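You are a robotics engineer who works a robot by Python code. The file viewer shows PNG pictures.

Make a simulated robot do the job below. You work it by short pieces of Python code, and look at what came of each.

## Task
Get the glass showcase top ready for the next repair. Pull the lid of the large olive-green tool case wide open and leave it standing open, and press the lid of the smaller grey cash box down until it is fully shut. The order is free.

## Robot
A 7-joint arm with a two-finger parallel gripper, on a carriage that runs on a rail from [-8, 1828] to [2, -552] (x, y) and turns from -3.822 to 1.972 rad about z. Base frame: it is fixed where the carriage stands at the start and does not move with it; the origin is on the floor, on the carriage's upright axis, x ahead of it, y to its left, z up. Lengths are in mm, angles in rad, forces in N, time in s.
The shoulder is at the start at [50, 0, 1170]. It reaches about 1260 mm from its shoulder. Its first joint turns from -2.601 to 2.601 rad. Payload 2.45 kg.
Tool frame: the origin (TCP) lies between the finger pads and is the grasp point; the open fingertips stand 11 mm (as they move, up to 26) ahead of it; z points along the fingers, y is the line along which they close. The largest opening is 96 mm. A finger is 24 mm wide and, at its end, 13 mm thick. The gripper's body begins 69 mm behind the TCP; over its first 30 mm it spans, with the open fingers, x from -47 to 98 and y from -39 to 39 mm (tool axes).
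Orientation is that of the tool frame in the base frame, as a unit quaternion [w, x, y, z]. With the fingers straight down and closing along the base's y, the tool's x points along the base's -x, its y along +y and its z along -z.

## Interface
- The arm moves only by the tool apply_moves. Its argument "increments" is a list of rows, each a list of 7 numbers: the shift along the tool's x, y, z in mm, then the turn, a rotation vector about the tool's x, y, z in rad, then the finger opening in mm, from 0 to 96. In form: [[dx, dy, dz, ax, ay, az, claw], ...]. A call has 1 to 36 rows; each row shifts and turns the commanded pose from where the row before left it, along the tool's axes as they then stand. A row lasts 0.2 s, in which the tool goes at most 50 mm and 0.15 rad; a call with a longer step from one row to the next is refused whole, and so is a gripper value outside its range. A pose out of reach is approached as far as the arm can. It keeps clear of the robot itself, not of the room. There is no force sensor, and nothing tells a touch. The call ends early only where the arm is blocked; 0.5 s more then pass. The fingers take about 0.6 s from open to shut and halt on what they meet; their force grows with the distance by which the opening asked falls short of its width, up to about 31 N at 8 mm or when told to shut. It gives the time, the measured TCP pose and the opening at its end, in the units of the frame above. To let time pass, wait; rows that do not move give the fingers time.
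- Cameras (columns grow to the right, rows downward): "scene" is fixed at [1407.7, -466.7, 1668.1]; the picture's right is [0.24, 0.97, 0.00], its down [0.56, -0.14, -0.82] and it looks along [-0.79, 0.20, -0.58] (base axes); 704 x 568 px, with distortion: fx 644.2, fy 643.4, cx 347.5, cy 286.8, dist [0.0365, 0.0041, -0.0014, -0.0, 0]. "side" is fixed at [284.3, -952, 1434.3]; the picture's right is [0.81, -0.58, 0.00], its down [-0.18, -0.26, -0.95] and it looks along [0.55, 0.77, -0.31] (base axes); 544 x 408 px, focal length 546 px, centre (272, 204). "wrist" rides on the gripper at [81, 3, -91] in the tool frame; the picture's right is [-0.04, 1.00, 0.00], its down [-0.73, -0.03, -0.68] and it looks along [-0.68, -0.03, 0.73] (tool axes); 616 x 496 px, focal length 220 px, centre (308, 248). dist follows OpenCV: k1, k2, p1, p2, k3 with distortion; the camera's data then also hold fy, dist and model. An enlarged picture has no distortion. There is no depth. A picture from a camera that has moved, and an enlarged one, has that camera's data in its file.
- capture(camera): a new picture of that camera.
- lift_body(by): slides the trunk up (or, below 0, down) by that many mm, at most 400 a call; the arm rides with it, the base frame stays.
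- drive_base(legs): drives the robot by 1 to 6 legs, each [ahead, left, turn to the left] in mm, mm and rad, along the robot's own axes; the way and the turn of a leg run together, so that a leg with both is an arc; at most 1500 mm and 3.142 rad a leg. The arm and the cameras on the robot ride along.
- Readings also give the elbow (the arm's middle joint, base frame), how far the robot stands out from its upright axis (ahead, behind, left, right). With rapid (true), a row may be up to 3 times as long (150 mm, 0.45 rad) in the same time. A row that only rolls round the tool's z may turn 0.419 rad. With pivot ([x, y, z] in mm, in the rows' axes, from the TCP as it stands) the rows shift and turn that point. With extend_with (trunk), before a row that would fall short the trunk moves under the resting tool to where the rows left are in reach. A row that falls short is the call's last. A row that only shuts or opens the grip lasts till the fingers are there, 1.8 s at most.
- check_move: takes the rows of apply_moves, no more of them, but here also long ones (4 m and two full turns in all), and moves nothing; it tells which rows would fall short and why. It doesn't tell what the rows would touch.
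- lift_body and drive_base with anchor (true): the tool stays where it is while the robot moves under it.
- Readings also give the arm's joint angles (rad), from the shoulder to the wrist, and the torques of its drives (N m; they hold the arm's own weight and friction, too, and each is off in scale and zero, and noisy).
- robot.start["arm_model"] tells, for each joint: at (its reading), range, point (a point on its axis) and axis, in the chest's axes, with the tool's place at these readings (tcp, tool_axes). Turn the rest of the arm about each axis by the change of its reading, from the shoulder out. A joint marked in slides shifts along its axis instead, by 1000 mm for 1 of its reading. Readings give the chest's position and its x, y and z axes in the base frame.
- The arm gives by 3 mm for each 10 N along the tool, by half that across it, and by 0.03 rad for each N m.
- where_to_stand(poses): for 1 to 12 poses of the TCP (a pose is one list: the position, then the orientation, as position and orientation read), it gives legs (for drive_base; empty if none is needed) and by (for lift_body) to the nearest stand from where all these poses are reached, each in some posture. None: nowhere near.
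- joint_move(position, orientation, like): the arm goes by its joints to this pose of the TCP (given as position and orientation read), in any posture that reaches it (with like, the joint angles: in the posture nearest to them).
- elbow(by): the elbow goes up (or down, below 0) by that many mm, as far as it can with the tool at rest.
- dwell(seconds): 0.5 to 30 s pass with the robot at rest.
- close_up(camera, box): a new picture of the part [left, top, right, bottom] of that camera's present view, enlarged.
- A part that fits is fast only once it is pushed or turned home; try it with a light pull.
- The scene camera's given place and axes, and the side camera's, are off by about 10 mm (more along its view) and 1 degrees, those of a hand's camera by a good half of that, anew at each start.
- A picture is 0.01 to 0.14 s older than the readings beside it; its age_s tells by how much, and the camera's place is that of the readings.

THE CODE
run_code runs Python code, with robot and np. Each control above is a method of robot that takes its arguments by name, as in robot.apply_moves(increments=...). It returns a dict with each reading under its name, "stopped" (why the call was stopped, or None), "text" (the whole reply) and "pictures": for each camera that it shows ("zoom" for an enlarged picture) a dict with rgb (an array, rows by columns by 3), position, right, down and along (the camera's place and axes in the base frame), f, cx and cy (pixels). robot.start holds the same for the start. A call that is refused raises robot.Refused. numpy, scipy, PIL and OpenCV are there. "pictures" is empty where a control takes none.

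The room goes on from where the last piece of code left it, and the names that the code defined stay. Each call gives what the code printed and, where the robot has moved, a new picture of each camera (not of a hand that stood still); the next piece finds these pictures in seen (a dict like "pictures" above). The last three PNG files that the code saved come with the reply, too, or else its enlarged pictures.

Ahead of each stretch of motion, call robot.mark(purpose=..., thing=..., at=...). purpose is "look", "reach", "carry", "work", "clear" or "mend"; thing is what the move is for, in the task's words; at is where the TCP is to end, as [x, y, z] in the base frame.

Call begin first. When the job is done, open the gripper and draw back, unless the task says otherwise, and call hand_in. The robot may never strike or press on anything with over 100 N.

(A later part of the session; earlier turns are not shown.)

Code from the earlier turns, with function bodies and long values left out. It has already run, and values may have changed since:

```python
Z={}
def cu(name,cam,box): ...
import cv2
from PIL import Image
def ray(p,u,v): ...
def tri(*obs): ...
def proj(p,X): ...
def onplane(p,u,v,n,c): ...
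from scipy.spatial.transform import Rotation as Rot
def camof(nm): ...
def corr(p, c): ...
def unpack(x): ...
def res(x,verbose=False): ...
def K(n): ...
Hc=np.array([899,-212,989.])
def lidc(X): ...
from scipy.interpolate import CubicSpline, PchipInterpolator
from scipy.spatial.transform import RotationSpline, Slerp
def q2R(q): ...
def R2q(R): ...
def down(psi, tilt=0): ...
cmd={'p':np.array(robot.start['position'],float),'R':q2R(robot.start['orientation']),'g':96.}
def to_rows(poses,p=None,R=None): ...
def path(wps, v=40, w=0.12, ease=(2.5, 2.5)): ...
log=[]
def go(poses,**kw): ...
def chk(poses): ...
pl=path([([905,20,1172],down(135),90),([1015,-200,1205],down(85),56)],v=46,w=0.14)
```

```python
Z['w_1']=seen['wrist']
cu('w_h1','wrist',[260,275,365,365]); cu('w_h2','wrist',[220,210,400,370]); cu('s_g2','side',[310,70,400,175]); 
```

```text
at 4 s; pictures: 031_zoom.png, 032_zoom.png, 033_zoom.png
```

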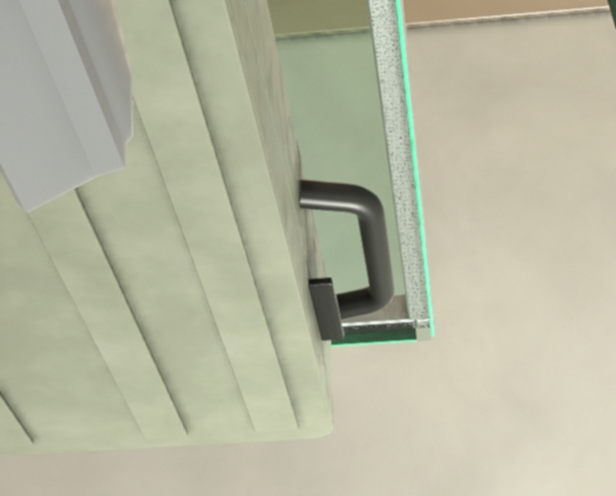

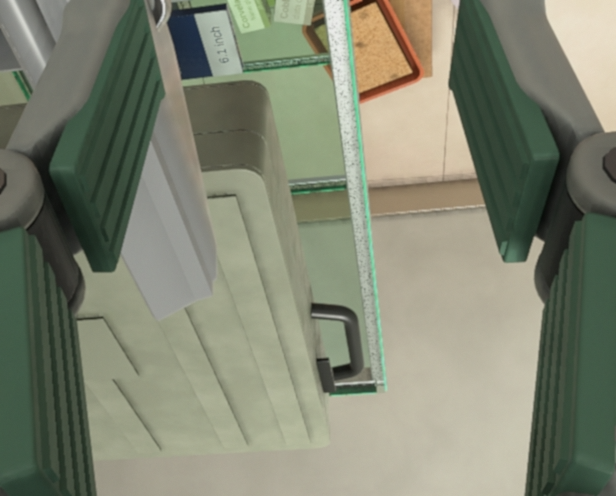

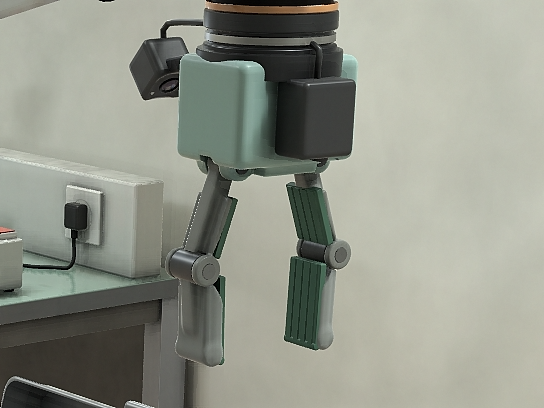

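```python
W=K('w_h1'); W2=K('w_h2')
print(W['position'])
print('lid top edge',[onplane(W,*uv,[0,0,1],1015) for uv in [(226,0),(280,220),(332,420),(200,443)]])
print('rib4',[onplane(W,*uv,[0,0,1],1018) for uv in [(298,428),(256,431),(187,433)]],onplane(W2,236,196,[0,0,1],1018))
print('plate',[onplane(W2,*uv,[0,0,1],1018) for uv in [(102,318),(140,375)]])
print('seam/bottom +y face',[onplane(W2,*uv,[0,1,0],-400) for uv in [(220,170),(220,133),(220,82)]])
for z in (960,970,980,990,1000):
    print(z,'handle',[onplane(W,*uv,[0,0,1],z).tolist() for uv in [(301,194),(372,205),(382,296),(340,306)]])
    print(z,'block',[onplane(W,*uv,[0,0,1],z).tolist() for uv in [(309,280),(331,278),(343,336),(321,340)]])
print('glass edge',[onplane(W,*uv,[0,0,1],940).tolist() for uv in [(403,0),(433,338)]])
print('cash lid', proj(K('w_1'),[[949.2,-177.9,1155],[950.7,-245.6,1155],[943,-332,1151]]))
cu('w_h3','wrist',[295,295,345,350])
```

```text
[1023.86106286 -125.730838   1280.81423249]
lid top edge [array([ 963.5, -433.7, 1015. ]), array([ 962.6, -575.1, 1015. ]), array([ 962.9, -776.5, 1015. ]), array([ 888.6, -796.4, 1015. ])]
rib4 [array([ 944.8, -776.7, 1018. ]), array([ 922.3, -777.5, 1018. ]), array([ 885.7, -775. , 1018. ])] [ 945.5 -422.7 1018. ]
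plate [array([ 823.5, -540.8, 1018. ]), array([ 825.5, -627.5, 1018. ])]
seam/bottom +y face [array([ 940.8, -400. , 1017.5]), array([ 938.1, -400. ,  987. ]), array([ 933.9, -400. ,  938.5])]
960 handle [[963.4, -645.7, 960.0], [996.9, -660.4, 960.0], [994.5, -753.4, 960.0], [970.7, -761.5, 960.0]]
960 block [[957.2, -730.4, 960.0], [969.1, -729.9, 960.0], [968.7, -797.3, 960.0], [955.7, -800.5, 960.0]]
970 handle [[965.3, -629.5, 970.0], [997.7, -643.7, 970.0], [995.4, -733.8, 970.0], [972.3, -741.7, 970.0]]
970 block [[959.2, -711.6, 970.0], [970.8, -711.0, 970.0], [970.4, -776.4, 970.0], [957.8, -779.5, 970.0]]
980 handle [[967.1, -613.3, 980.0], [998.5, -627.1, 980.0], [996.3, -714.2, 980.0], [974.0, -721.9, 980.0]]
980 block [[961.3, -692.7, 980.0], [972.5, -692.2, 980.0], [972.2, -755.4, 980.0], [960.0, -758.4, 980.0]]
990 handle [[969.0, -597.1, 990.0], [999.4, -610.4, 990.0], [997.3, -694.7, 990.0], [975.6, -702.1, 990.0]]
990 block [[963.4, -673.9, 990.0], [974.2, -673.4, 990.0], [973.9, -734.5, 990.0], [962.1, -737.4, 990.0]]
1000 handle [[970.9, -580.9, 1000.0], [1000.2, -593.7, 1000.0], [998.2, -675.1, 1000.0], [977.3, -682.3, 1000.0]]
1000 block [[965.5, -655.0, 1000.0], [975.9, -654.6, 1000.0], [975.6, -713.6, 1000.0], [964.2, -716.4, 1000.0]]
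glass edge [[1022.3, -531.0, 940.0], [1019.3, -849.3, 940.0]]
cash lid [[197.82993862 182.70244146]
 [238.51701607 259.35825865]
 [259.80820627 311.99494279]]
at 4 s; pictures: 034_zoom.png
```

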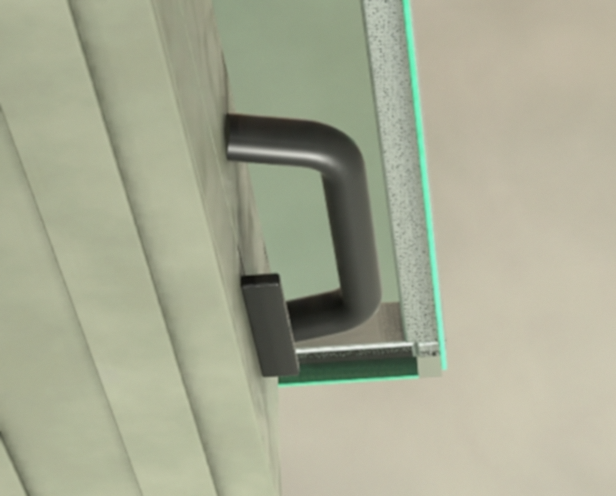

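```python
def cashpt(thd,r=152,h=25):
    t=np.radians(thd); return Hc+r*np.array([-np.cos(t),0,np.sin(t)])+h*np.array([np.sin(t),0,np.cos(t)])+np.array([12,0,25.])
wps=[([1004,-210,1168],down(89),0)]+[(cashpt(a),down(90),0) for a in [106,95,85,75,65,55,45,35,25,15,7,0]]
wps.append((cashpt(0)+[0,0,-3],down(90),0))
pl=path(wps,v=17,w=0.1,ease=(2,5))
pl=[(P,Q,0.) for P,Q,g in pl]
for P,Q,g in pl: print(P.round(1))
robot.mark(purpose='work',thing='lid of the grey cash box',at=[float(v) for v in pl[-1][0]])
r=go(pl)
cu('s_cc','side',[180,200,380,350]); cu('c_cc','scene',[300,290,560,500])
```

```text
[1014.9 -201.2 1201. ]
[1013.1 -204.7 1189.1]
[1007.5 -208.8 1173.9]
[ 997.  -211.  1161.2]
[ 982.  -211.9 1153.9]
[ 965.8 -212.  1156.2]
[ 950.5 -212.  1162.9]
[ 934.1 -212.  1166.5]
[ 917.4 -212.  1167.6]
[ 900.6 -212.  1167.4]
[ 884.  -212.  1165.9]
[ 867.7 -212.  1161.9]
[ 851.9 -212.  1156.2]
[ 836.8 -212.  1149. ]
[ 822.6 -212.  1140.1]
[ 809.4 -212.  1129.8]
[ 797.4 -212.  1118.1]
[ 786.8 -212.  1105.1]
[ 777.6 -212.  1091.1]
[ 770.1 -212.  1076.1]
[ 764.6 -212.  1062.1]
[ 761.2 -212.  1050.8]
[ 759.3 -212.  1042.7]
[ 759.  -212.  1037.7]
[ 759. -212. 1036.]
time: 8.8
position: [761.5, -212.2, 1044.9]
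orientation: [0.002, 0.707, 0.707, 0.001]
finger_gap: 0.0
joint angles: [0.29, 1.693, 0.161, 0.126, 0.0, -1.688, 1.281]
joint torques: [-1.23, 11.21, 2.08, 0.32, 0.01, -0.14, 0.06]
elbow: [665.4, -183.4, 1251.0]
joints allow a turn about the tool's z of: [1.571, -4.189]
trunk travel left (down, up): [-675.0, 35.0]
robot x, y, heading: [0.7, -0.9, 0.001]
stands out: [806.0, 267.0, 2039.0, 762.0]
chest position: [-1.2, 1.3, 1170.7]
chest axes: [[1.0, 0.0, 0.0012], [0.0, 1.0, -0.0003], [-0.0012, 0.0003, 1.0]]
err [ 2.5 -0.2  8.9] [-0.001 -0.004  0.   ]
at 9 s; pictures: scene, wrist, side, 036_zoom.png, 037_zoom.png
```

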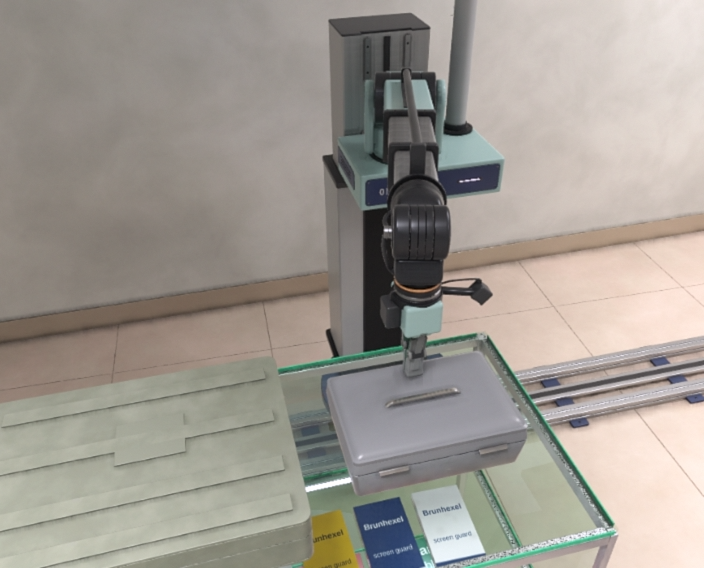

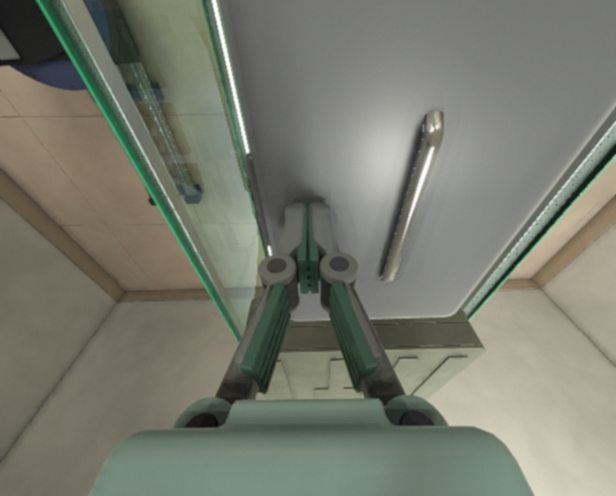

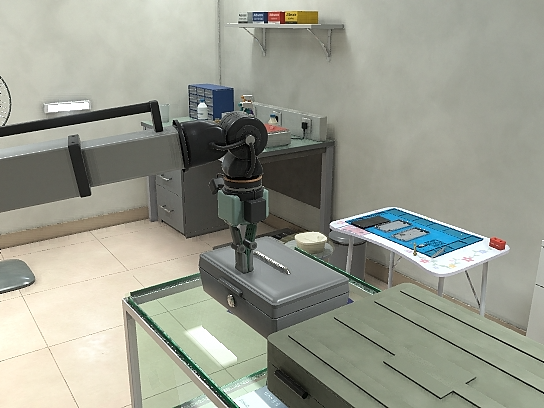

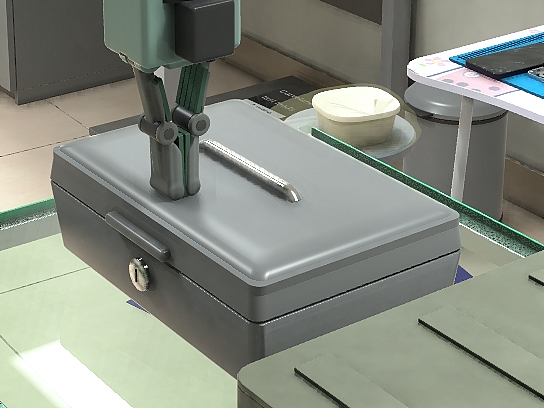

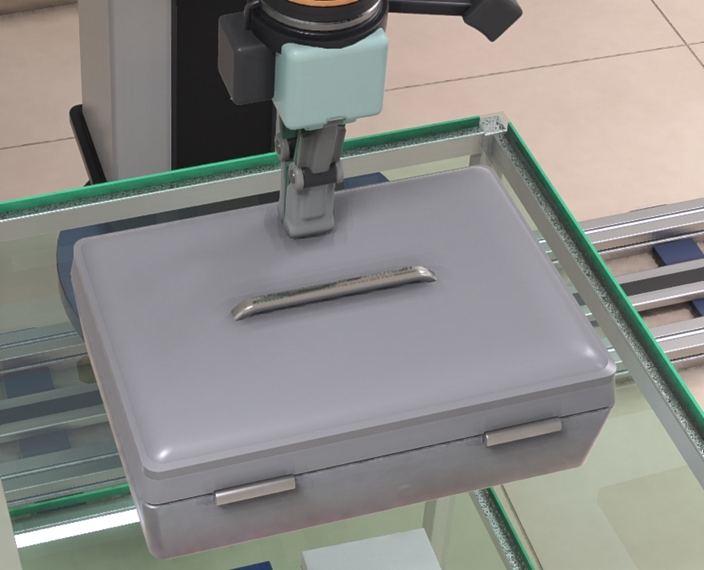

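```python
cu('s_seam1','side',[255,280,355,345]); cu('s_seam2','side',[192,245,282,325]); cu('c_seam','scene',[315,370,435,500])
```

```text
at 9 s; pictures: 039_zoom.png, 040_zoom.png, 041_zoom.png
```

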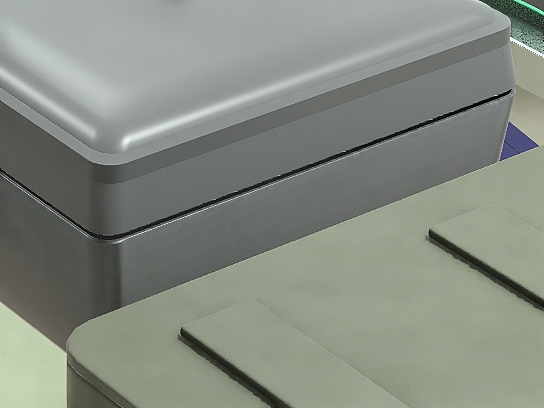

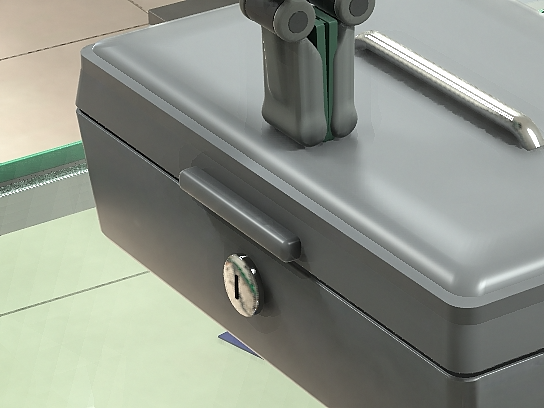

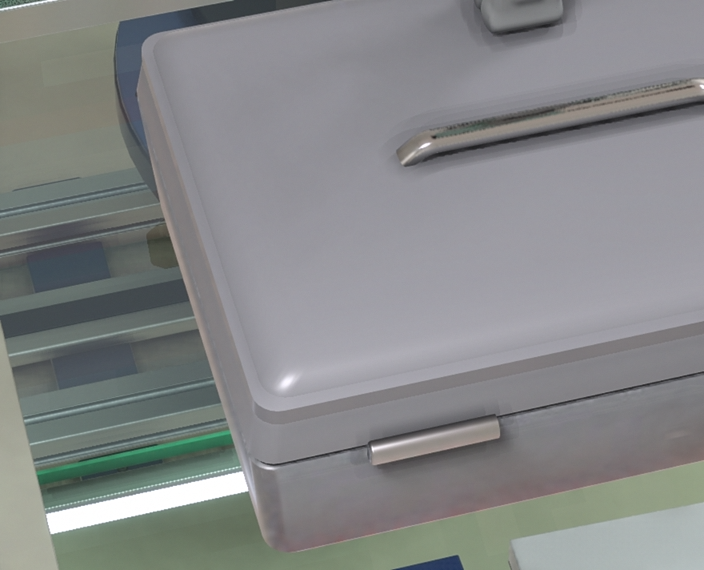

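```python
Ht=np.array([661.,-703,985.])
def ik(P,R,yb,zs=1171):
    M=R.as_matrix(); Wc=P-216.6*M[:,2]; a=Wc-np.array([50,yb,zs]); d=np.linalg.norm(a); a/=d
    q1=-np.arctan2(a[1],a[0]); q2=np.pi/2+np.arcsin(a[2])
    s=np.array([np.sin(-q1),-np.cos(-q1),0]) # pitch axis at q5=0
    z=M[:,2]; q6=-np.arccos(a@z); ax=-np.cross(a,z); ax/=np.linalg.norm(ax)
    q5=np.arctan2(np.cross(s,ax)@a,s@ax)
    y0=-ax; q7=np.arctan2(np.cross(y0,M[:,1])@z,y0@M[:,1])
    return d,np.array([q1,q2,q5,q6,q7]).round(2)
print(ik(np.array([761.5,-212.2,1044.9]),down(90),0))
def lidpose(thd,P0_,R0_,H=None):
    H=Ht if H is None else H
    Q=Rot.from_rotvec([0,-np.radians(thd),0]); return H+Q.apply(P0_-H),Q*R0_
for yb in(-310,):
    print('pre',ik(np.array([985,-703,1065.]),down(0,-6),yb))
    for a in range(0,121,10):
        P,R=lidpose(a,np.array([978,-703,1005.]),down(0,-6)); print(a,P.round(),ik(P,R,yb))
print('stool',[onplane(K('scene'),*uv,[0,0,1],z) for z in(500,600) for uv in[(322,385),(448,365)]],[onplane(K('side'),33,272,[0,0,1],z) for z in(500,600)])
print('column foot',[onplane(K('scene'),*uv,[0,0,1],z) for z in(300,) for uv in[(345,352),(420,340)]])
cu('c_base','scene',[260,280,560,520])
```

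```text
(np.float64(747.9647986369412), array([ 0.29,  1.69,  0.  , -1.69,  1.28]))
pre (np.float64(1040.9112968937661), array([ 0.39,  1.68, -0.04, -1.77,  2.75]))
0 [ 978. -703. 1005.] (np.float64(1029.8586032968979), array([ 0.39,  1.62, -0.04, -1.72,  2.75]))
10 [ 970. -703. 1060.] (np.float64(991.836517175807), array([ 0.41,  1.68,  0.03, -1.61,  2.73]))
20 [ 952. -703. 1112.] (np.float64(948.2912575674575), array([ 0.43,  1.73,  0.1 , -1.51,  2.71]))
30 [ 926. -703. 1161.] (np.float64(899.84755613691), array([ 0.46,  1.78,  0.19, -1.4 ,  2.68]))
40 [ 891. -703. 1204.] (np.float64(847.2708933271002), array([ 0.5 ,  1.82,  0.28, -1.3 ,  2.64]))
50 [ 849. -703. 1241.] (np.float64(791.5013485801638), array([ 0.54,  1.86,  0.4 , -1.2 ,  2.58]))
60 [ 802. -703. 1270.] (np.float64(733.7041818050427), array([ 0.6 ,  1.88,  0.54, -1.1 ,  2.5 ]))
70 [ 751. -703. 1290.] (np.float64(675.3434402887832), array([ 0.66,  1.89,  0.71, -1.01,  2.38]))
80 [ 696. -703. 1301.] (np.float64(618.2829470980919), array([ 0.73,  1.88,  0.93, -0.93,  2.23]))
90 [ 641. -703. 1302.] (np.float64(564.9068751477619), array([ 0.81,  1.85,  1.19, -0.89,  2.03]))
100 [ 586. -703. 1294.] (np.float64(518.2138460003571), array([ 0.89,  1.78,  1.49, -0.89,  1.78]))
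110 [ 534. -703. 1276.] (np.float64(481.75503272573974), array([ 0.96,  1.68,  1.79, -0.96,  1.53]))
120 [ 485. -703. 1250.] (np.float64(459.18894783759043), array([ 1.03,  1.55,  2.06, -1.09,  1.31]))
stool [array([ 232.4, -248.8,  500. ]), array([243. ,  91.4, 500. ]), array([ 332.8, -266.9,  600. ]), array([342.5,  44.3, 600. ])] [array([ 670.7, 1189.4,  500. ]), array([630.1, 959.8, 600. ])]
column foot [array([ -95.5, -110. ,  300. ]), array([-90.9, 140.9, 300. ])]
at 9 s; pictures: 042_zoom.png
```

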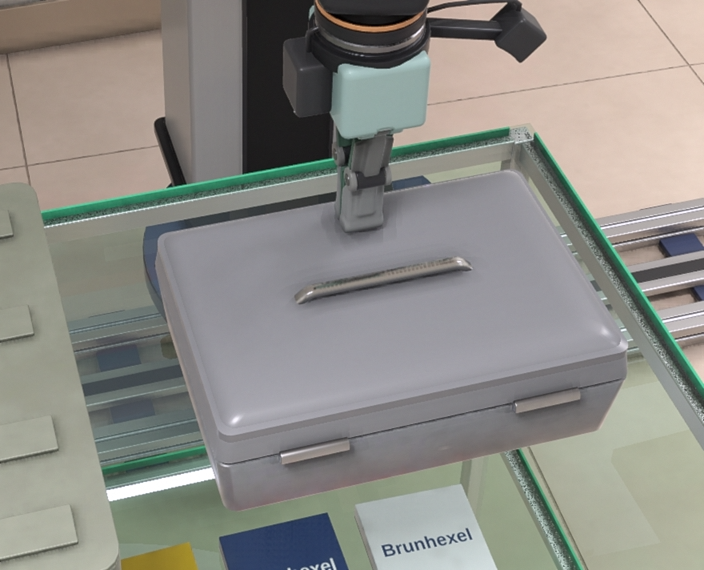

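```python
pl=path([([766,-216,1080],down(86),0),([860,-295,1100],down(45,-2),45),([984,-393,1068],down(0,-6),82)],v=45,w=0.14)
for P,Q,g in pl: print(P.round(),round(g))
c=robot.check_move(increments=to_rows(pl)); print(c['text'])
if 'every row is in reach' in c['text']:
    robot.mark(purpose='reach',thing='lid of the olive-green tool case',at=[984,-703,1068])
    r=go(pl)
    if r['stopped'] is None:
        r=robot.drive_base(legs=[[0,-310,0]]); print(r['text'])
```

```text
[ 760. -212. 1044.] 0
[ 763. -214. 1069.] 0
[ 774. -221. 1085.] 6
[ 788. -233. 1091.] 14
[ 806. -248. 1096.] 22
[ 825. -265. 1098.] 31
[ 845. -283. 1100.] 39
[ 864. -299. 1100.] 46
[ 884. -314. 1099.] 53
[ 903. -330. 1095.] 59
[ 924. -346. 1090.] 65
[ 945. -363. 1084.] 71
[ 966. -379. 1076.] 77
[ 980. -390. 1070.] 81
[ 984. -393. 1068.] 82
every row is in reach
time: 12.4
position: [986.1, -392.4, 1067.0]
orientation: [0.002, 0.999, 0.0, -0.052]
finger_gap: 82.0
joint angles: [0.387, 1.681, 0.298, 0.283, -0.044, -1.777, 2.747]
joint torques: [-0.82, 35.56, 4.49, 3.32, 0.07, -0.23, -0.04]
elbow: [914.5, -352.1, 1272.2]
joints allow a turn about the tool's z of: [0.175, -5.76]
trunk travel left (down, up): [-675.0, 35.0]
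robot x, y, heading: [0.7, -0.9, 0.001]
stands out: [1104.0, 267.0, 2039.0, 762.0]
chest position: [0.7, -1.1, 1170.2]
chest axes: [[1.0, 0.0, 0.0], [0.0, 1.0, 0.0], [0.0, 0.0, 1.0]]
err [ 2.1  0.6 -1. ] [-0.004 -0.001  0.   ]
time: 14.7
position: [984.9, -703.1, 1068.4]
orientation: [0.0, 0.999, -0.001, -0.052]
finger_gap: 82.0
joint angles: [0.387, 1.681, 0.298, 0.283, -0.042, -1.777, 2.744]
joint torques: [-0.63, 36.36, 4.79, 3.29, 0.04, -0.03, 0.07]
elbow: [915.8, -666.7, 1274.9]
trunk travel left (down, up): [-675.0, 35.0]
robot x, y, heading: [0.2, -311.4, -0.005]
stands out: [1104.0, 267.0, 2347.0, 455.0]
chest position: [1.0, -308.0, 1169.5]
chest axes: [[1.0, -0.0037, -0.0001], [0.0037, 1.0, 0.0001], [0.0001, -0.0001, 1.0]]
at 15 s; pictures: scene, wrist, side
```

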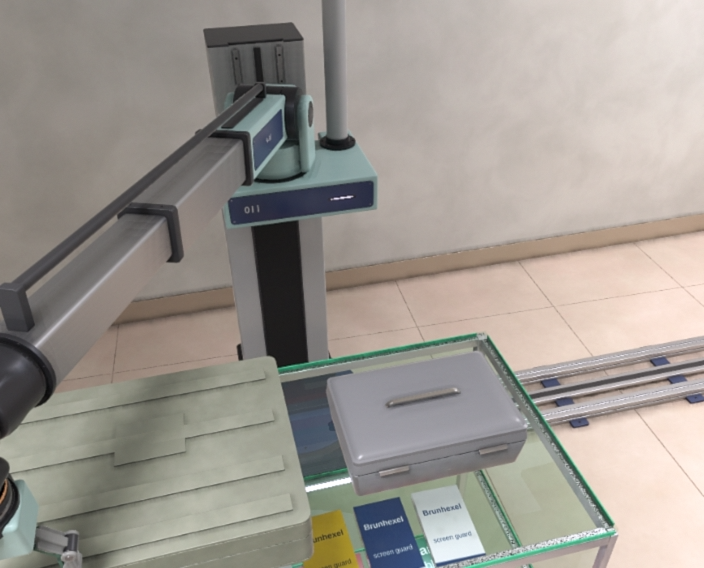

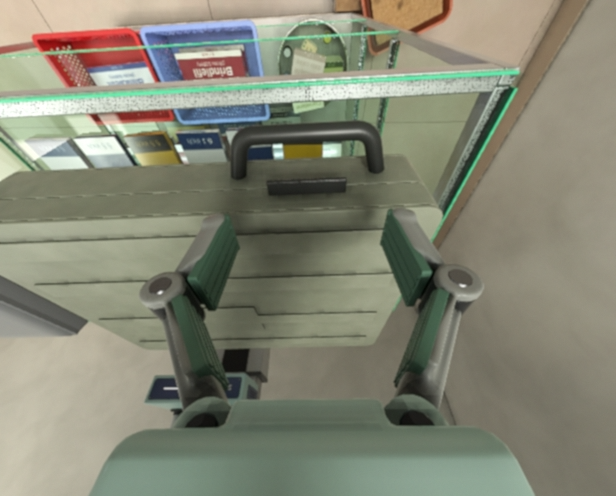

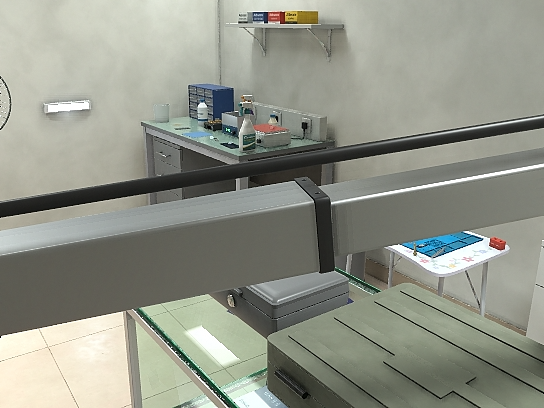

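```python
Z['w_2']=seen['wrist']; R2=r
cmd.update(p=np.array(r['position'],float),R=q2R(r['orientation']))
cu('w_t1','wrist',[250,140,365,230]); cu('w_t2','wrist',[180,110,450,330]); cu('w_t3','wrist',[130,260,400,370])
```

```text
at 15 s; pictures: 047_zoom.png, 048_zoom.png, 049_zoom.png
```

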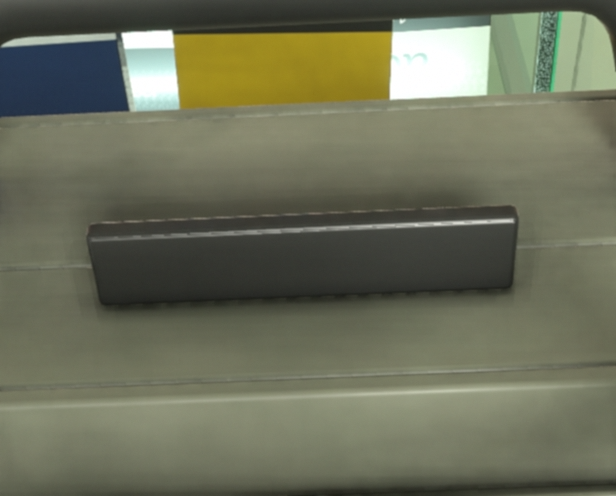

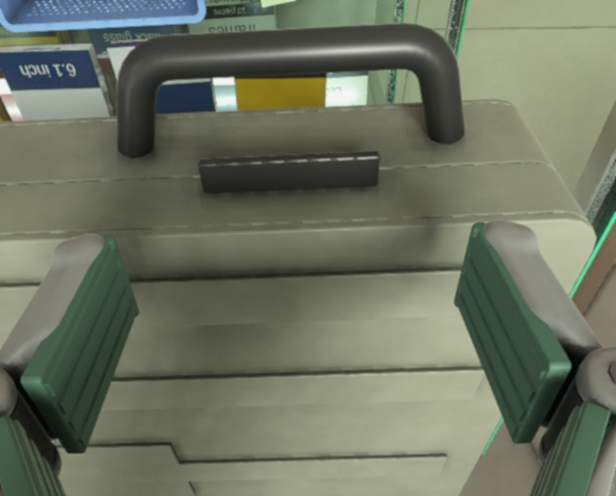

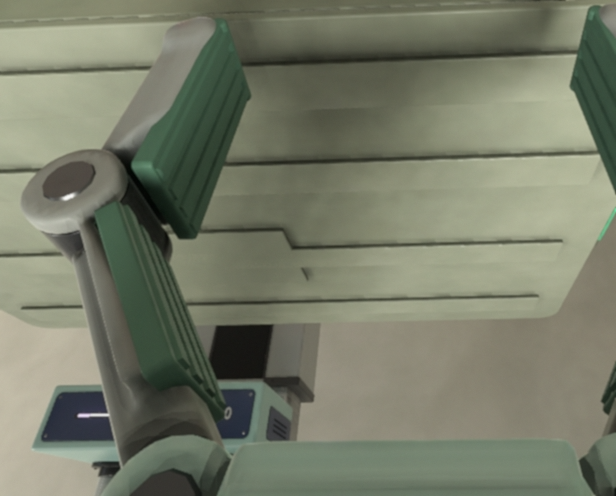

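```python
T1=K('w_t1');T2=K('w_t2');T3=K('w_t3');H3=K('w_h3');H1=K('w_h1')
print(T1['position'])
print('outer top +y',tri((T1,89,240),(H3,279,283)))
print('outer top -y',tri((T1,517,220),(H3,298,373)))
print('root top +y',tri((T1,101,304),(H3,243,286)))
print('root top -y',tri((T1,513,287),(H3,262,376)))
print('outer bot +y',tri((T1,90,225),(H3,278,274)))
print('handle legs',tri((T2,136,150),(H3,228,137)))
print('rib4 end',tri((T2,447,455),(K('c_f3'),8,293)),tri((T3,538,296),(K('c_f3'),43,143)))
print('plate corner',tri((T3,284,230),(K('c_tool'),394,302)),tri((T3,284,230),(K('c_tool'),242,331)))
for x in(961,963,965):
    print(x,'seam',onplane(T1,40,267,[1,0,0],x),onplane(T1,570,243,[1,0,0],x),'chamfer',onplane(T1,300,377,[1,0,0],x),'bottom',onplane(T1,300,107,[1,0,0],x),'root',onplane(T1,300,297,[1,0,0],x))
print('top edge',onplane(T1,300,392,[0,0,1],1015))
# pads in tool frame
Pm=np.array(R2['position']);Rm=q2R(R2['orientation'])
for uv,s in [((108,236),-1),((139,312),-1),((478,223),1),((455,302),1),((38,378),-1),((82,448),-1),((553,366),1),((524,440),1)]:
    n=Rm.apply([0,1,0]); X=onplane(T2,*uv,n,n@Pm+s*41); print(uv,Rm.inv().apply(X-Pm).round(1))
# same at gap 56
Pm1=np.array(log[0]['position']);Rm1=q2R(log[0]['orientation']);W2=K('w_h2')
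for uv,s in [((165,92),-1),((449,80),1),((112,268),-1),((506,258),1)]:
    n=Rm1.apply([0,1,0]); X=onplane(W2,*uv,n,n@Pm1+s*28); print('g56',uv,Rm1.inv().apply(X-Pm1).round(1))
for uv,s in [((213,352),-1)]:
    pass
print('g56 side',[ (Rm1.inv().apply(onplane(K('s_g2'),*uv,Rm1.apply([0,1,0]),Rm1.apply([0,1,0])@Pm1+28)-Pm1)).round(1) for uv in [(285,341),(316,349),(291,257),(322,263)]])
```

```text
[1064.92405619 -704.82108106 1138.17903533]
outer top +y (array([ 974.9, -671. ,  993.7]), [0.3, 0.3])
outer top -y (array([ 974.5, -730.5,  992.9]), [0.3, 0.3])
root top +y (array([ 964.3, -670.8,  994. ]), [0.4, 0.4])
root top -y (array([ 963.2, -731. ,  992.7]), [0.5, 0.5])
outer bot +y (array([ 975. , -670.9,  990.8]), [0.7, 0.7])
handle legs (array([ 963.9, -640.6,  962.9]), [0.3, 0.3])
rib4 end (array([ 804. , -776.3, 1017.3]), [3.1, 3.1]) (array([ 720.4, -776.1, 1017.4]), [2.6, 2.6])
plate corner (array([ 728.5, -572.3,  944.2]), [33.6, 33.6]) (array([ 819.2, -627.9, 1013.3]), [1.8, 1.8])
961 seam [ 961.  -658.7  978. ] [ 961.  -741.7  977.8] chamfer [ 961.  -699.6 1007.9] bottom [ 961.  -699.8  929.8] root [ 961.  -699.7  989. ]
963 seam [ 963.  -659.6  981. ] [ 963.  -741.   980.9] chamfer [ 963.  -699.7 1010.4] bottom [ 963.  -699.9  933.8] root [ 963.  -699.8  991.8]
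965 seam [ 965.  -660.5  984.1] [ 965.  -740.3  983.9] chamfer [ 965.  -699.8 1012.9] bottom [ 965.  -700.   937.8] root [ 965.  -699.9  994.7]
top edge [ 964.1 -699.8 1015. ]
(108, 236) [ 12.9 -41.   12.9]
(139, 312) [-11.8 -41.   15.2]
(478, 223) [ 9.5 41.  17.6]
(455, 302) [-16.3  41.   19.8]
(38, 378) [ 13.5 -41.  -27.3]
(82, 448) [ -7.2 -41.  -27.1]
(553, 366) [ 10.   41.  -25.3]
(524, 440) [ -9.   41.  -26.8]
g56 (165, 92) [ -8.8 -28.   19. ]
g56 (449, 80) [-18.8  28.   31.6]
g56 (112, 268) [ -3.8 -28.  -23.8]
g56 (506, 258) [-12.6  28.  -17.7]
g56 side [array([14.5, 28. , 28.6]), array([-9.6, 28. , 27.8]), array([ 12.9,  28. , -14.7]), array([-10.8,  28. , -15.7])]
at 15 s; pictures: none, as the robot has not moved
```

```python
pl=path([([983.5,-701.5,1030],down(0,-6),78),([980,-701,1003],down(0,-6),74)],v=22,ease=(1.5,2.5))
pl=[(P,Q,74.) for P,Q,g in pl]
robot.mark(purpose='reach',thing='lid of the olive-green tool case',at=[980,-701,1003])
r=go(pl)
cu('w_t4','wrist',[195,160,425,345]); 
```

```text
time: 16.1
position: [982.6, -701.9, 1005.3]
orientation: [0.002, 0.999, 0.001, -0.052]
finger_gap: 74.3
joint angles: [0.387, 1.62, 0.293, 0.279, -0.044, -1.714, 2.745]
joint torques: [0.05, 31.92, -1.92, -3.06, -0.27, -0.98, 0.15]
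elbow: [913.9, -663.2, 1215.1]
joints allow a turn about the tool's z of: [0.175, -5.76]
trunk travel left (down, up): [-675.0, 35.0]
robot x, y, heading: [1.9, -311.6, -0.005]
stands out: [1101.0, 267.0, 2348.0, 454.0]
chest position: [1.0, -308.3, 1169.6]
chest axes: [[1.0, -0.0035, -0.0001], [0.0035, 1.0, -0.0001], [0.0001, 0.0001, 1.0]]
err [ 2.6 -0.9  2.3] [-0.004 -0.001  0.002]
at 16 s; pictures: scene, wrist, side, 051_zoom.png
```

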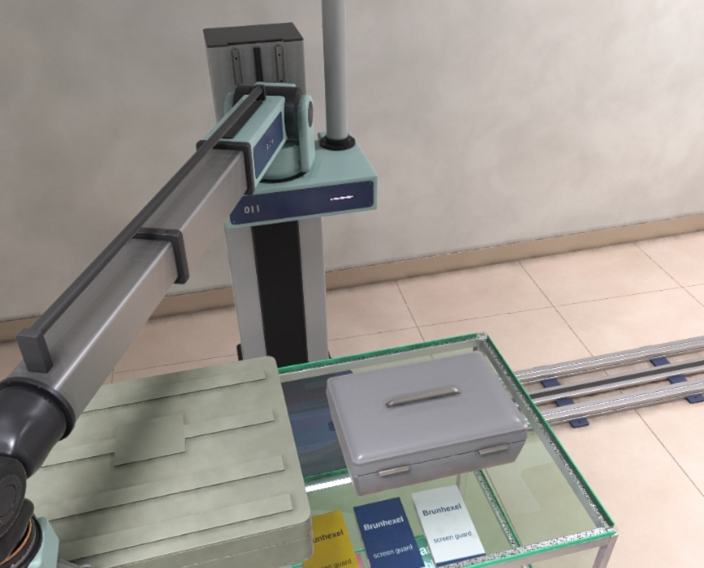

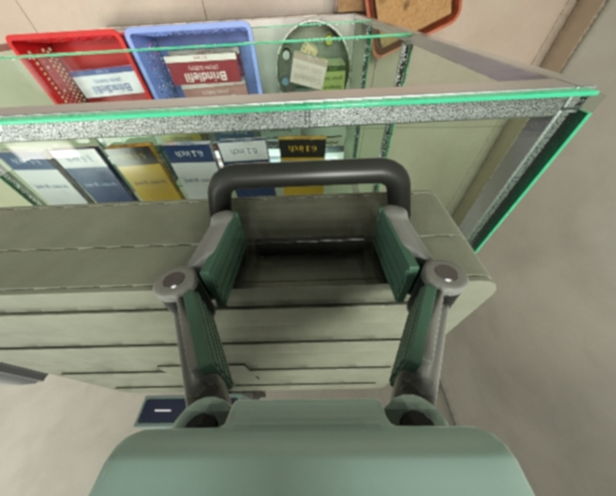

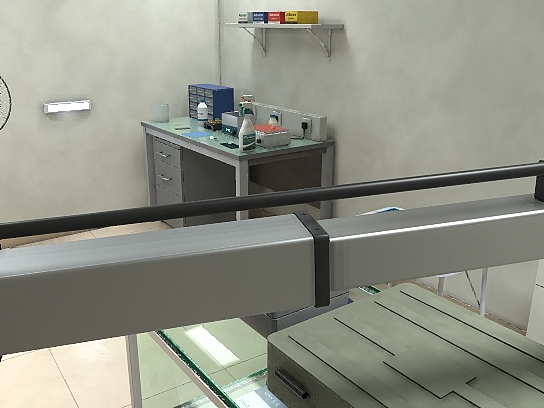

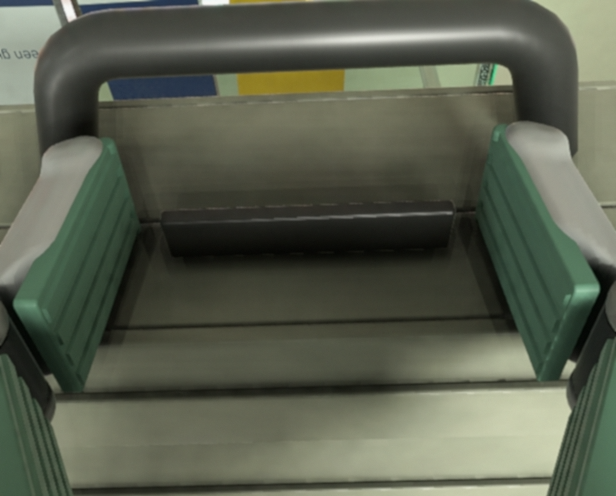

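```python
R3=r;T4=K('w_t4');Pm=np.array(R3['position']);Rm=q2R(R3['orientation'])
def tl(X): return Rm.inv().apply(np.array(X)-Pm).round(1)
for nm,a,b,c in [('outer top +y',(162,223),(89,240),(279,283)),('outer top -y',(454,211),(517,220),(298,373)),('root +y',(171,255),(101,304),(243,286)),('root -y',(449,246),(513,287),(262,376)),('outer bot +y',(162,212),(90,225),(278,274))]:
    X,e=tri((T4,*a),(T1,*b),(H3,*c)); X2,e2=tri((T4,*a),(T1,*b)); print(nm,X,e,tl(X),X2,e2)
n=Rm.apply([0,1,0])
for uv,s in [((112,139),-1),((139,224),-1),((499,124),1),((477,211),1),((37,302),-1),((80,387),-1),((580,288),1),((541,378),1)]:
    print(uv,tl(onplane(T4,*uv,n,n@Pm+s*37.1)))
for x in (963,965,967): print(x,onplane(T4,300,97,[1,0,0],x),onplane(T4,150,222,[1,0,0],x),onplane(T4,300,323,[1,0,0],x))
im=np.clip((Z['w_t4']['rgb']/255.)**0.55*255,0,255).astype(np.uint8); Image.fromarray(im).resize((1232,992),Image.BICUBIC).save('t4.png')
```

```text
outer top +y [ 975.  -671.3  993.2] [0.7, 0.4, 0.6] [ -6.2 -30.7  12.7] [ 973.1 -670.5  990.4] [0.2, 0.2]
outer top -y [ 974.6 -730.9  992.3] [0.7, 0.4, 0.6] [-6.7 28.9 13.9] [ 973.2 -731.3  990.2] [0.4, 0.4]
root +y [ 964.4 -671.1  993.3] [1.0, 0.4, 0.8] [-16.8 -30.9  13.7] [ 961.9 -670.   989.9] [0.2, 0.2]
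root -y [ 963.3 -731.5  992.1] [0.8, 0.5, 0.9] [-17.9  29.5  15.3] [ 962.3 -731.7  990.4] [0.4, 0.4]
outer bot +y [ 975.1 -671.1  990.3] [0.7, 0.4, 1.0] [ -5.8 -30.9  15.6] [ 974.2 -670.5  988.3] [0.2, 0.2]
(112, 139) [ 11.9 -37.1  17.5]
(139, 224) [-10.  -37.1  17.9]
(499, 124) [ 9.4 37.1 21.7]
(477, 211) [-14.7  37.1  24. ]
(37, 302) [ 12.8 -37.1 -24. ]
(80, 387) [ -7.2 -37.1 -24.4]
(580, 288) [ 10.8  37.1 -22.5]
(541, 378) [-11.5  37.1 -21.9]
963 [ 963.  -699.4  933.5] [ 963.  -664.1  980.6] [ 963.  -699.1 1009.7]
965 [ 965.  -699.5  936.4] [ 965.  -664.9  982.5] [ 965.  -699.2 1011. ]
967 [ 967.  -699.6  939.2] [ 967.  -665.7  984.4] [ 967.  -699.3 1012.3]
at 16 s; pictures: t4.png
```

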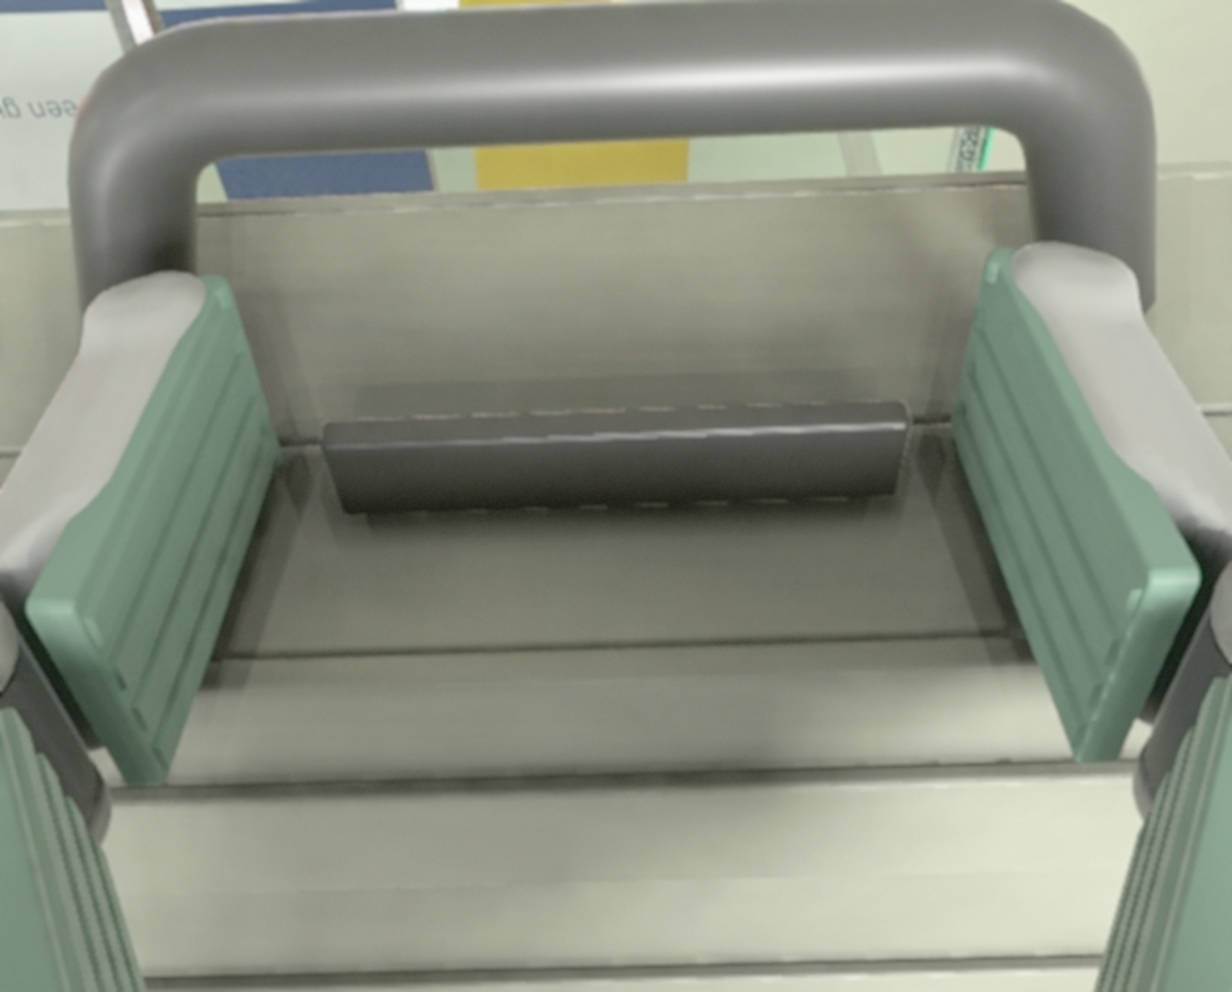

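```python
Ht=np.array([661.5,-701,985.])
PG=np.array([981.,-701,1002]);RG=down(0,-6)
robot.mark(purpose='work',thing='lid of the olive-green tool case',at=[float(v) for v in lidpose(20,PG,RG)[0]])
r=go([(PG,RG,74.),(PG,RG,45.)])
def arc(a0,a1,step,ease=(2.5,2.5),g=45.,H=None,P=None,R=None):
    n=1
    while True:
        k=np.arange(n)+.5; sp=np.minimum(1,np.minimum(k/ease[0],(n-k)/ease[1]))
        if sp.sum()*step>=abs(a1-a0): break
        n+=1
    return [(*lidpose(a,PG if P is None else P,RG if R is None else R,H),g) for a in a0+(a1-a0)*np.cumsum(sp)/sp.sum()]
if 54<r['finger_gap']<62:
    r=go(arc(0,20,4.5,ease=(4,2)))
    cu('w_t5','wrist',[195,160,425,345])
```

```text
time: 16.7
position: [982.8, -702.7, 1003.5]
orientation: [0.002, 0.999, 0.002, -0.05]
finger_gap: 59.5
joint angles: [0.387, 1.618, 0.293, 0.279, -0.044, -1.71, 2.742]
joint torques: [0.01, 33.16, 0.62, -0.58, -0.27, -0.45, 0.02]
elbow: [912.3, -663.8, 1215.1]
joints allow a turn about the tool's z of: [0.175, -5.76]
trunk travel left (down, up): [-675.0, 35.0]
robot x, y, heading: [1.9, -311.6, -0.005]
stands out: [1101.0, 267.0, 2348.0, 454.0]
chest position: [0.8, -308.3, 1169.5]
chest axes: [[1.0, -0.0036, 0.0001], [0.0036, 1.0, -0.0001], [-0.0001, 0.0001, 1.0]]
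err [ 1.8 -1.7  1.5] [-0.004 -0.005  0.004]
time: 18.8
position: [954.0, -703.4, 1110.0]
orientation: [0.002, 0.992, -0.001, 0.124]
finger_gap: 59.5
joint angles: [0.429, 1.73, 0.251, 0.237, 0.101, -1.503, 2.712]
joint torques: [-0.48, 35.39, 7.02, 4.73, 0.06, 0.21, 0.11]
elbow: [811.7, -660.8, 1306.1]
joints allow a turn about the tool's z of: [0.175, -5.585]
trunk travel left (down, up): [-675.0, 35.0]
robot x, y, heading: [1.9, -311.6, -0.005]
stands out: [1034.0, 267.0, 2348.0, 454.0]
chest position: [1.1, -308.4, 1169.5]
chest axes: [[1.0, -0.0036, -0.0002], [0.0036, 1.0, 0.0], [0.0002, 0.0, 1.0]]
err [-1.9 -2.4 -0.3] [-0.004 -0.004 -0.002]
at 19 s; pictures: scene, wrist, side, 055_zoom.png
```

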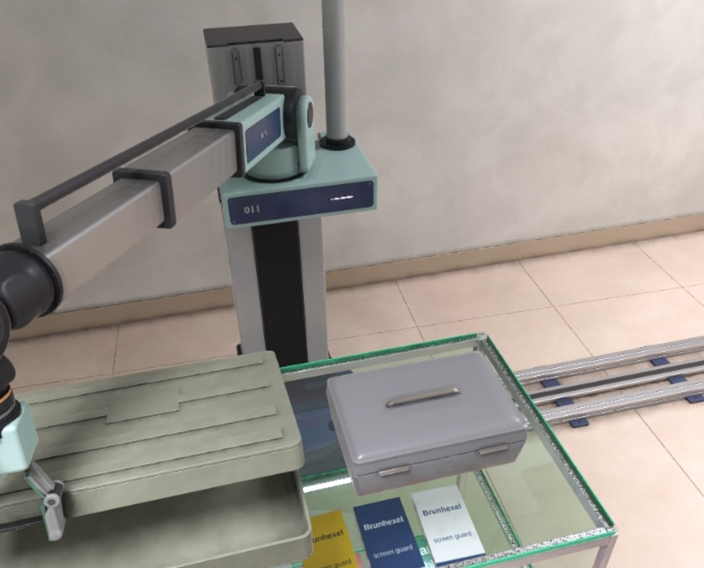

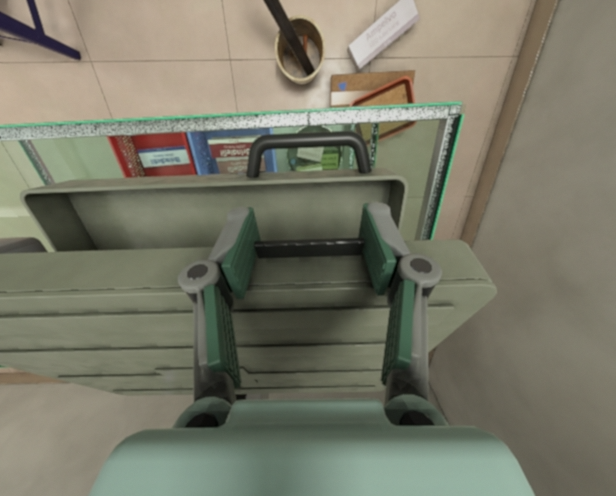

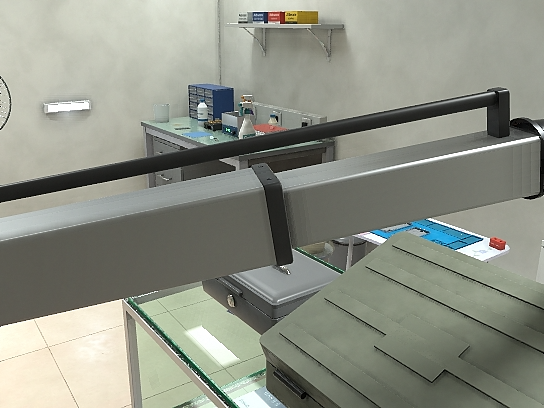

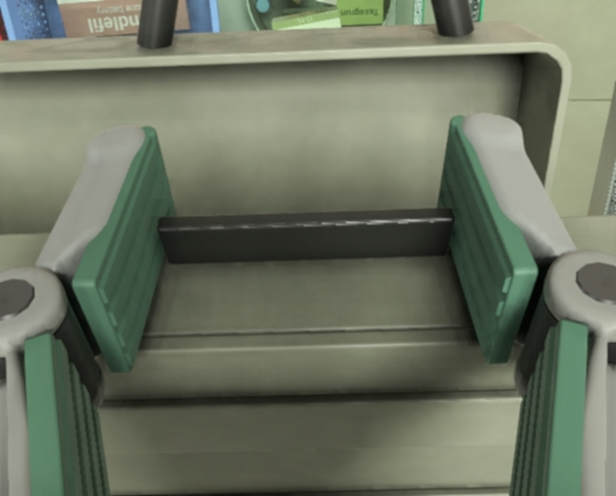

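```python
pl=arc(20,92,5.5,ease=(2.5,3))
c=robot.check_move(increments=to_rows(pl)); print(c['text'])
if 'every row is in reach' in c['text']:
    robot.mark(purpose='work',thing='lid of the olive-green tool case',at=[float(v) for v in pl[-1][0]])
    r=go(pl)
    cu('w_t6','wrist',[195,160,425,345])
```

```text
every row is in reach
time: 22.4
position: [631.9, -701.3, 1305.9]
orientation: [0.0, 0.73, 0.001, 0.683]
finger_gap: 59.5
joint angles: [0.819, 1.843, 0.056, 0.042, 1.244, -0.883, 1.986]
joint torques: [-1.3, 18.72, 11.49, 7.96, 0.47, 0.32, 0.14]
elbow: [351.3, -632.4, 1292.2]
joints allow a turn about the tool's z of: [0.873, -4.887]
trunk travel left (down, up): [-675.0, 35.0]
robot x, y, heading: [1.9, -311.6, -0.005]
stands out: [656.0, 267.0, 2348.0, 454.0]
chest position: [0.7, -308.3, 1169.5]
chest axes: [[1.0, -0.0035, 0.0002], [0.0035, 1.0, 0.0], [-0.0002, 0.0, 1.0]]
err [-1.5 -0.3  2.2] [-0.001 -0.003  0.001]
at 22 s; pictures: scene, wrist, side, 059_zoom.png
```

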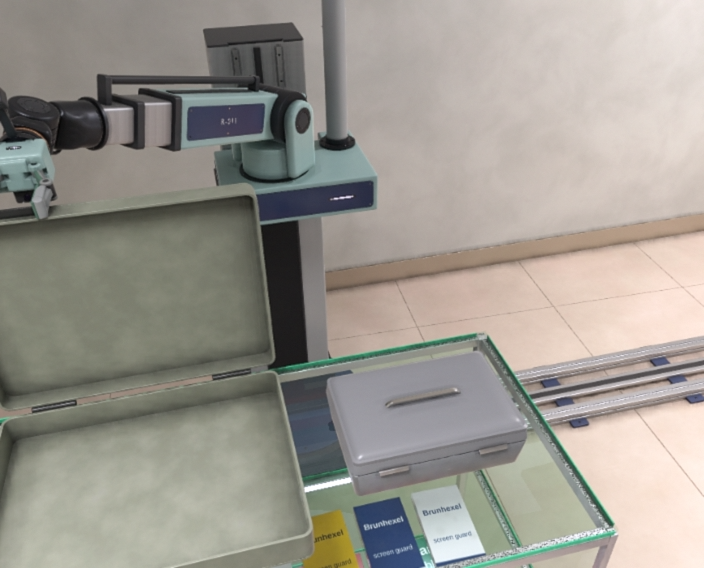

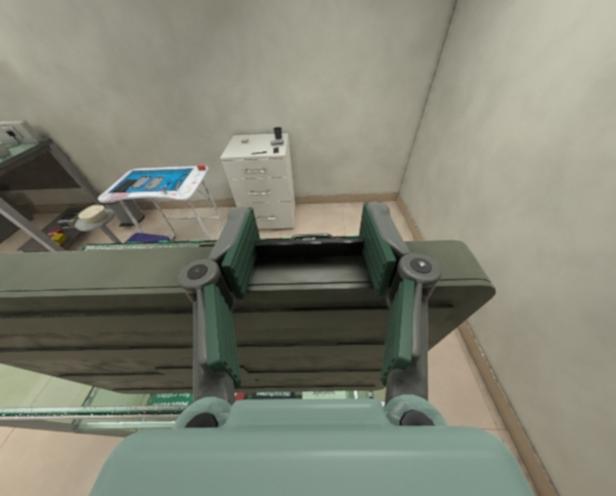

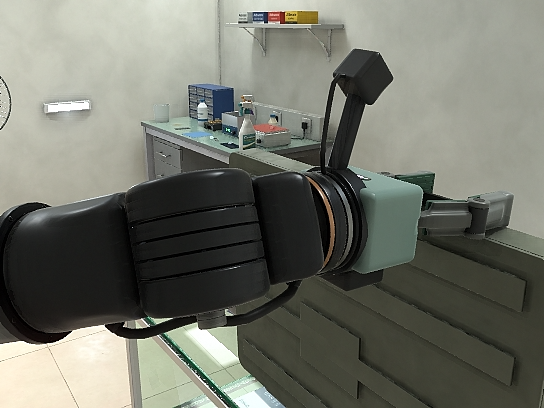

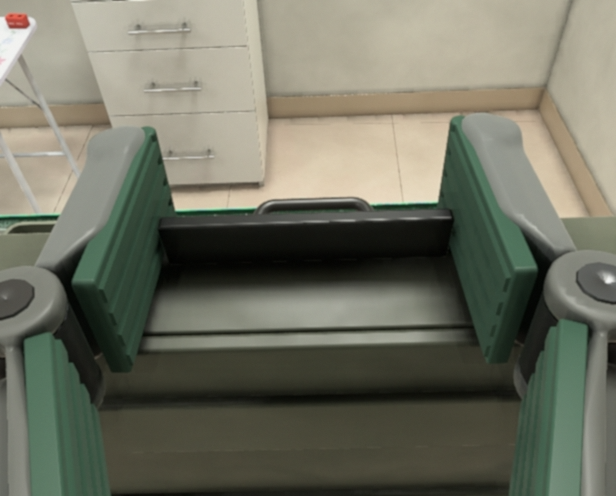

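```python
def baseshot(): 
    return cv2.cvtColor(robot.close_up(camera='scene',box=[215,490,335,568])['pictures']['zoom']['rgb'],cv2.COLOR_RGB2GRAY).astype(np.float32)
B0=baseshot()
def baseshift():
    B=baseshot(); g=lambda a:cv2.GaussianBlur(a,(0,0),1.5)-cv2.GaussianBlur(a,(0,0),8)
    t=g(B0)[300:440,250:540]; m=cv2.matchTemplate(g(B),t,cv2.TM_CCOEFF_NORMED); _,v,_,l=cv2.minMaxLoc(m)
    return (l[0]-250,l[1]-300,round(v,2))
pl=arc(92,101,2.5,ease=(1.5,2.5))
robot.mark(purpose='work',thing='lid of the olive-green tool case',at=[float(v) for v in pl[-1][0]])
r=go(pl); print('base shift px (about 4.5 px per mm)',baseshift())
```

```text
time: 24.0
position: [584.7, -702.6, 1298.0]
orientation: [-0.001, 0.676, 0.002, 0.737]
finger_gap: 59.5
joint angles: [0.89, 1.78, 0.035, 0.023, 1.513, -0.894, 1.77]
joint torques: [0.99, 14.63, 8.96, 6.29, 0.13, 0.15, -0.07]
elbow: [306.7, -627.5, 1257.1]
joints allow a turn about the tool's z of: [1.222, -4.712]
trunk travel left (down, up): [-675.0, 35.0]
robot x, y, heading: [1.9, -311.6, -0.005]
stands out: [608.0, 267.0, 2348.0, 454.0]
chest position: [0.6, -308.0, 1169.6]
chest axes: [[1.0, -0.0036, 0.0003], [0.0036, 1.0, -0.0004], [-0.0003, 0.0004, 1.0]]
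err [ 0.9 -1.6  2.6] [-0.002  0.001  0.004]
base shift px (about 4.5 px per mm) (-2, -10, 1.0)
at 24 s; pictures: scene, wrist, side, 061_zoom.png, 063_zoom.png
```

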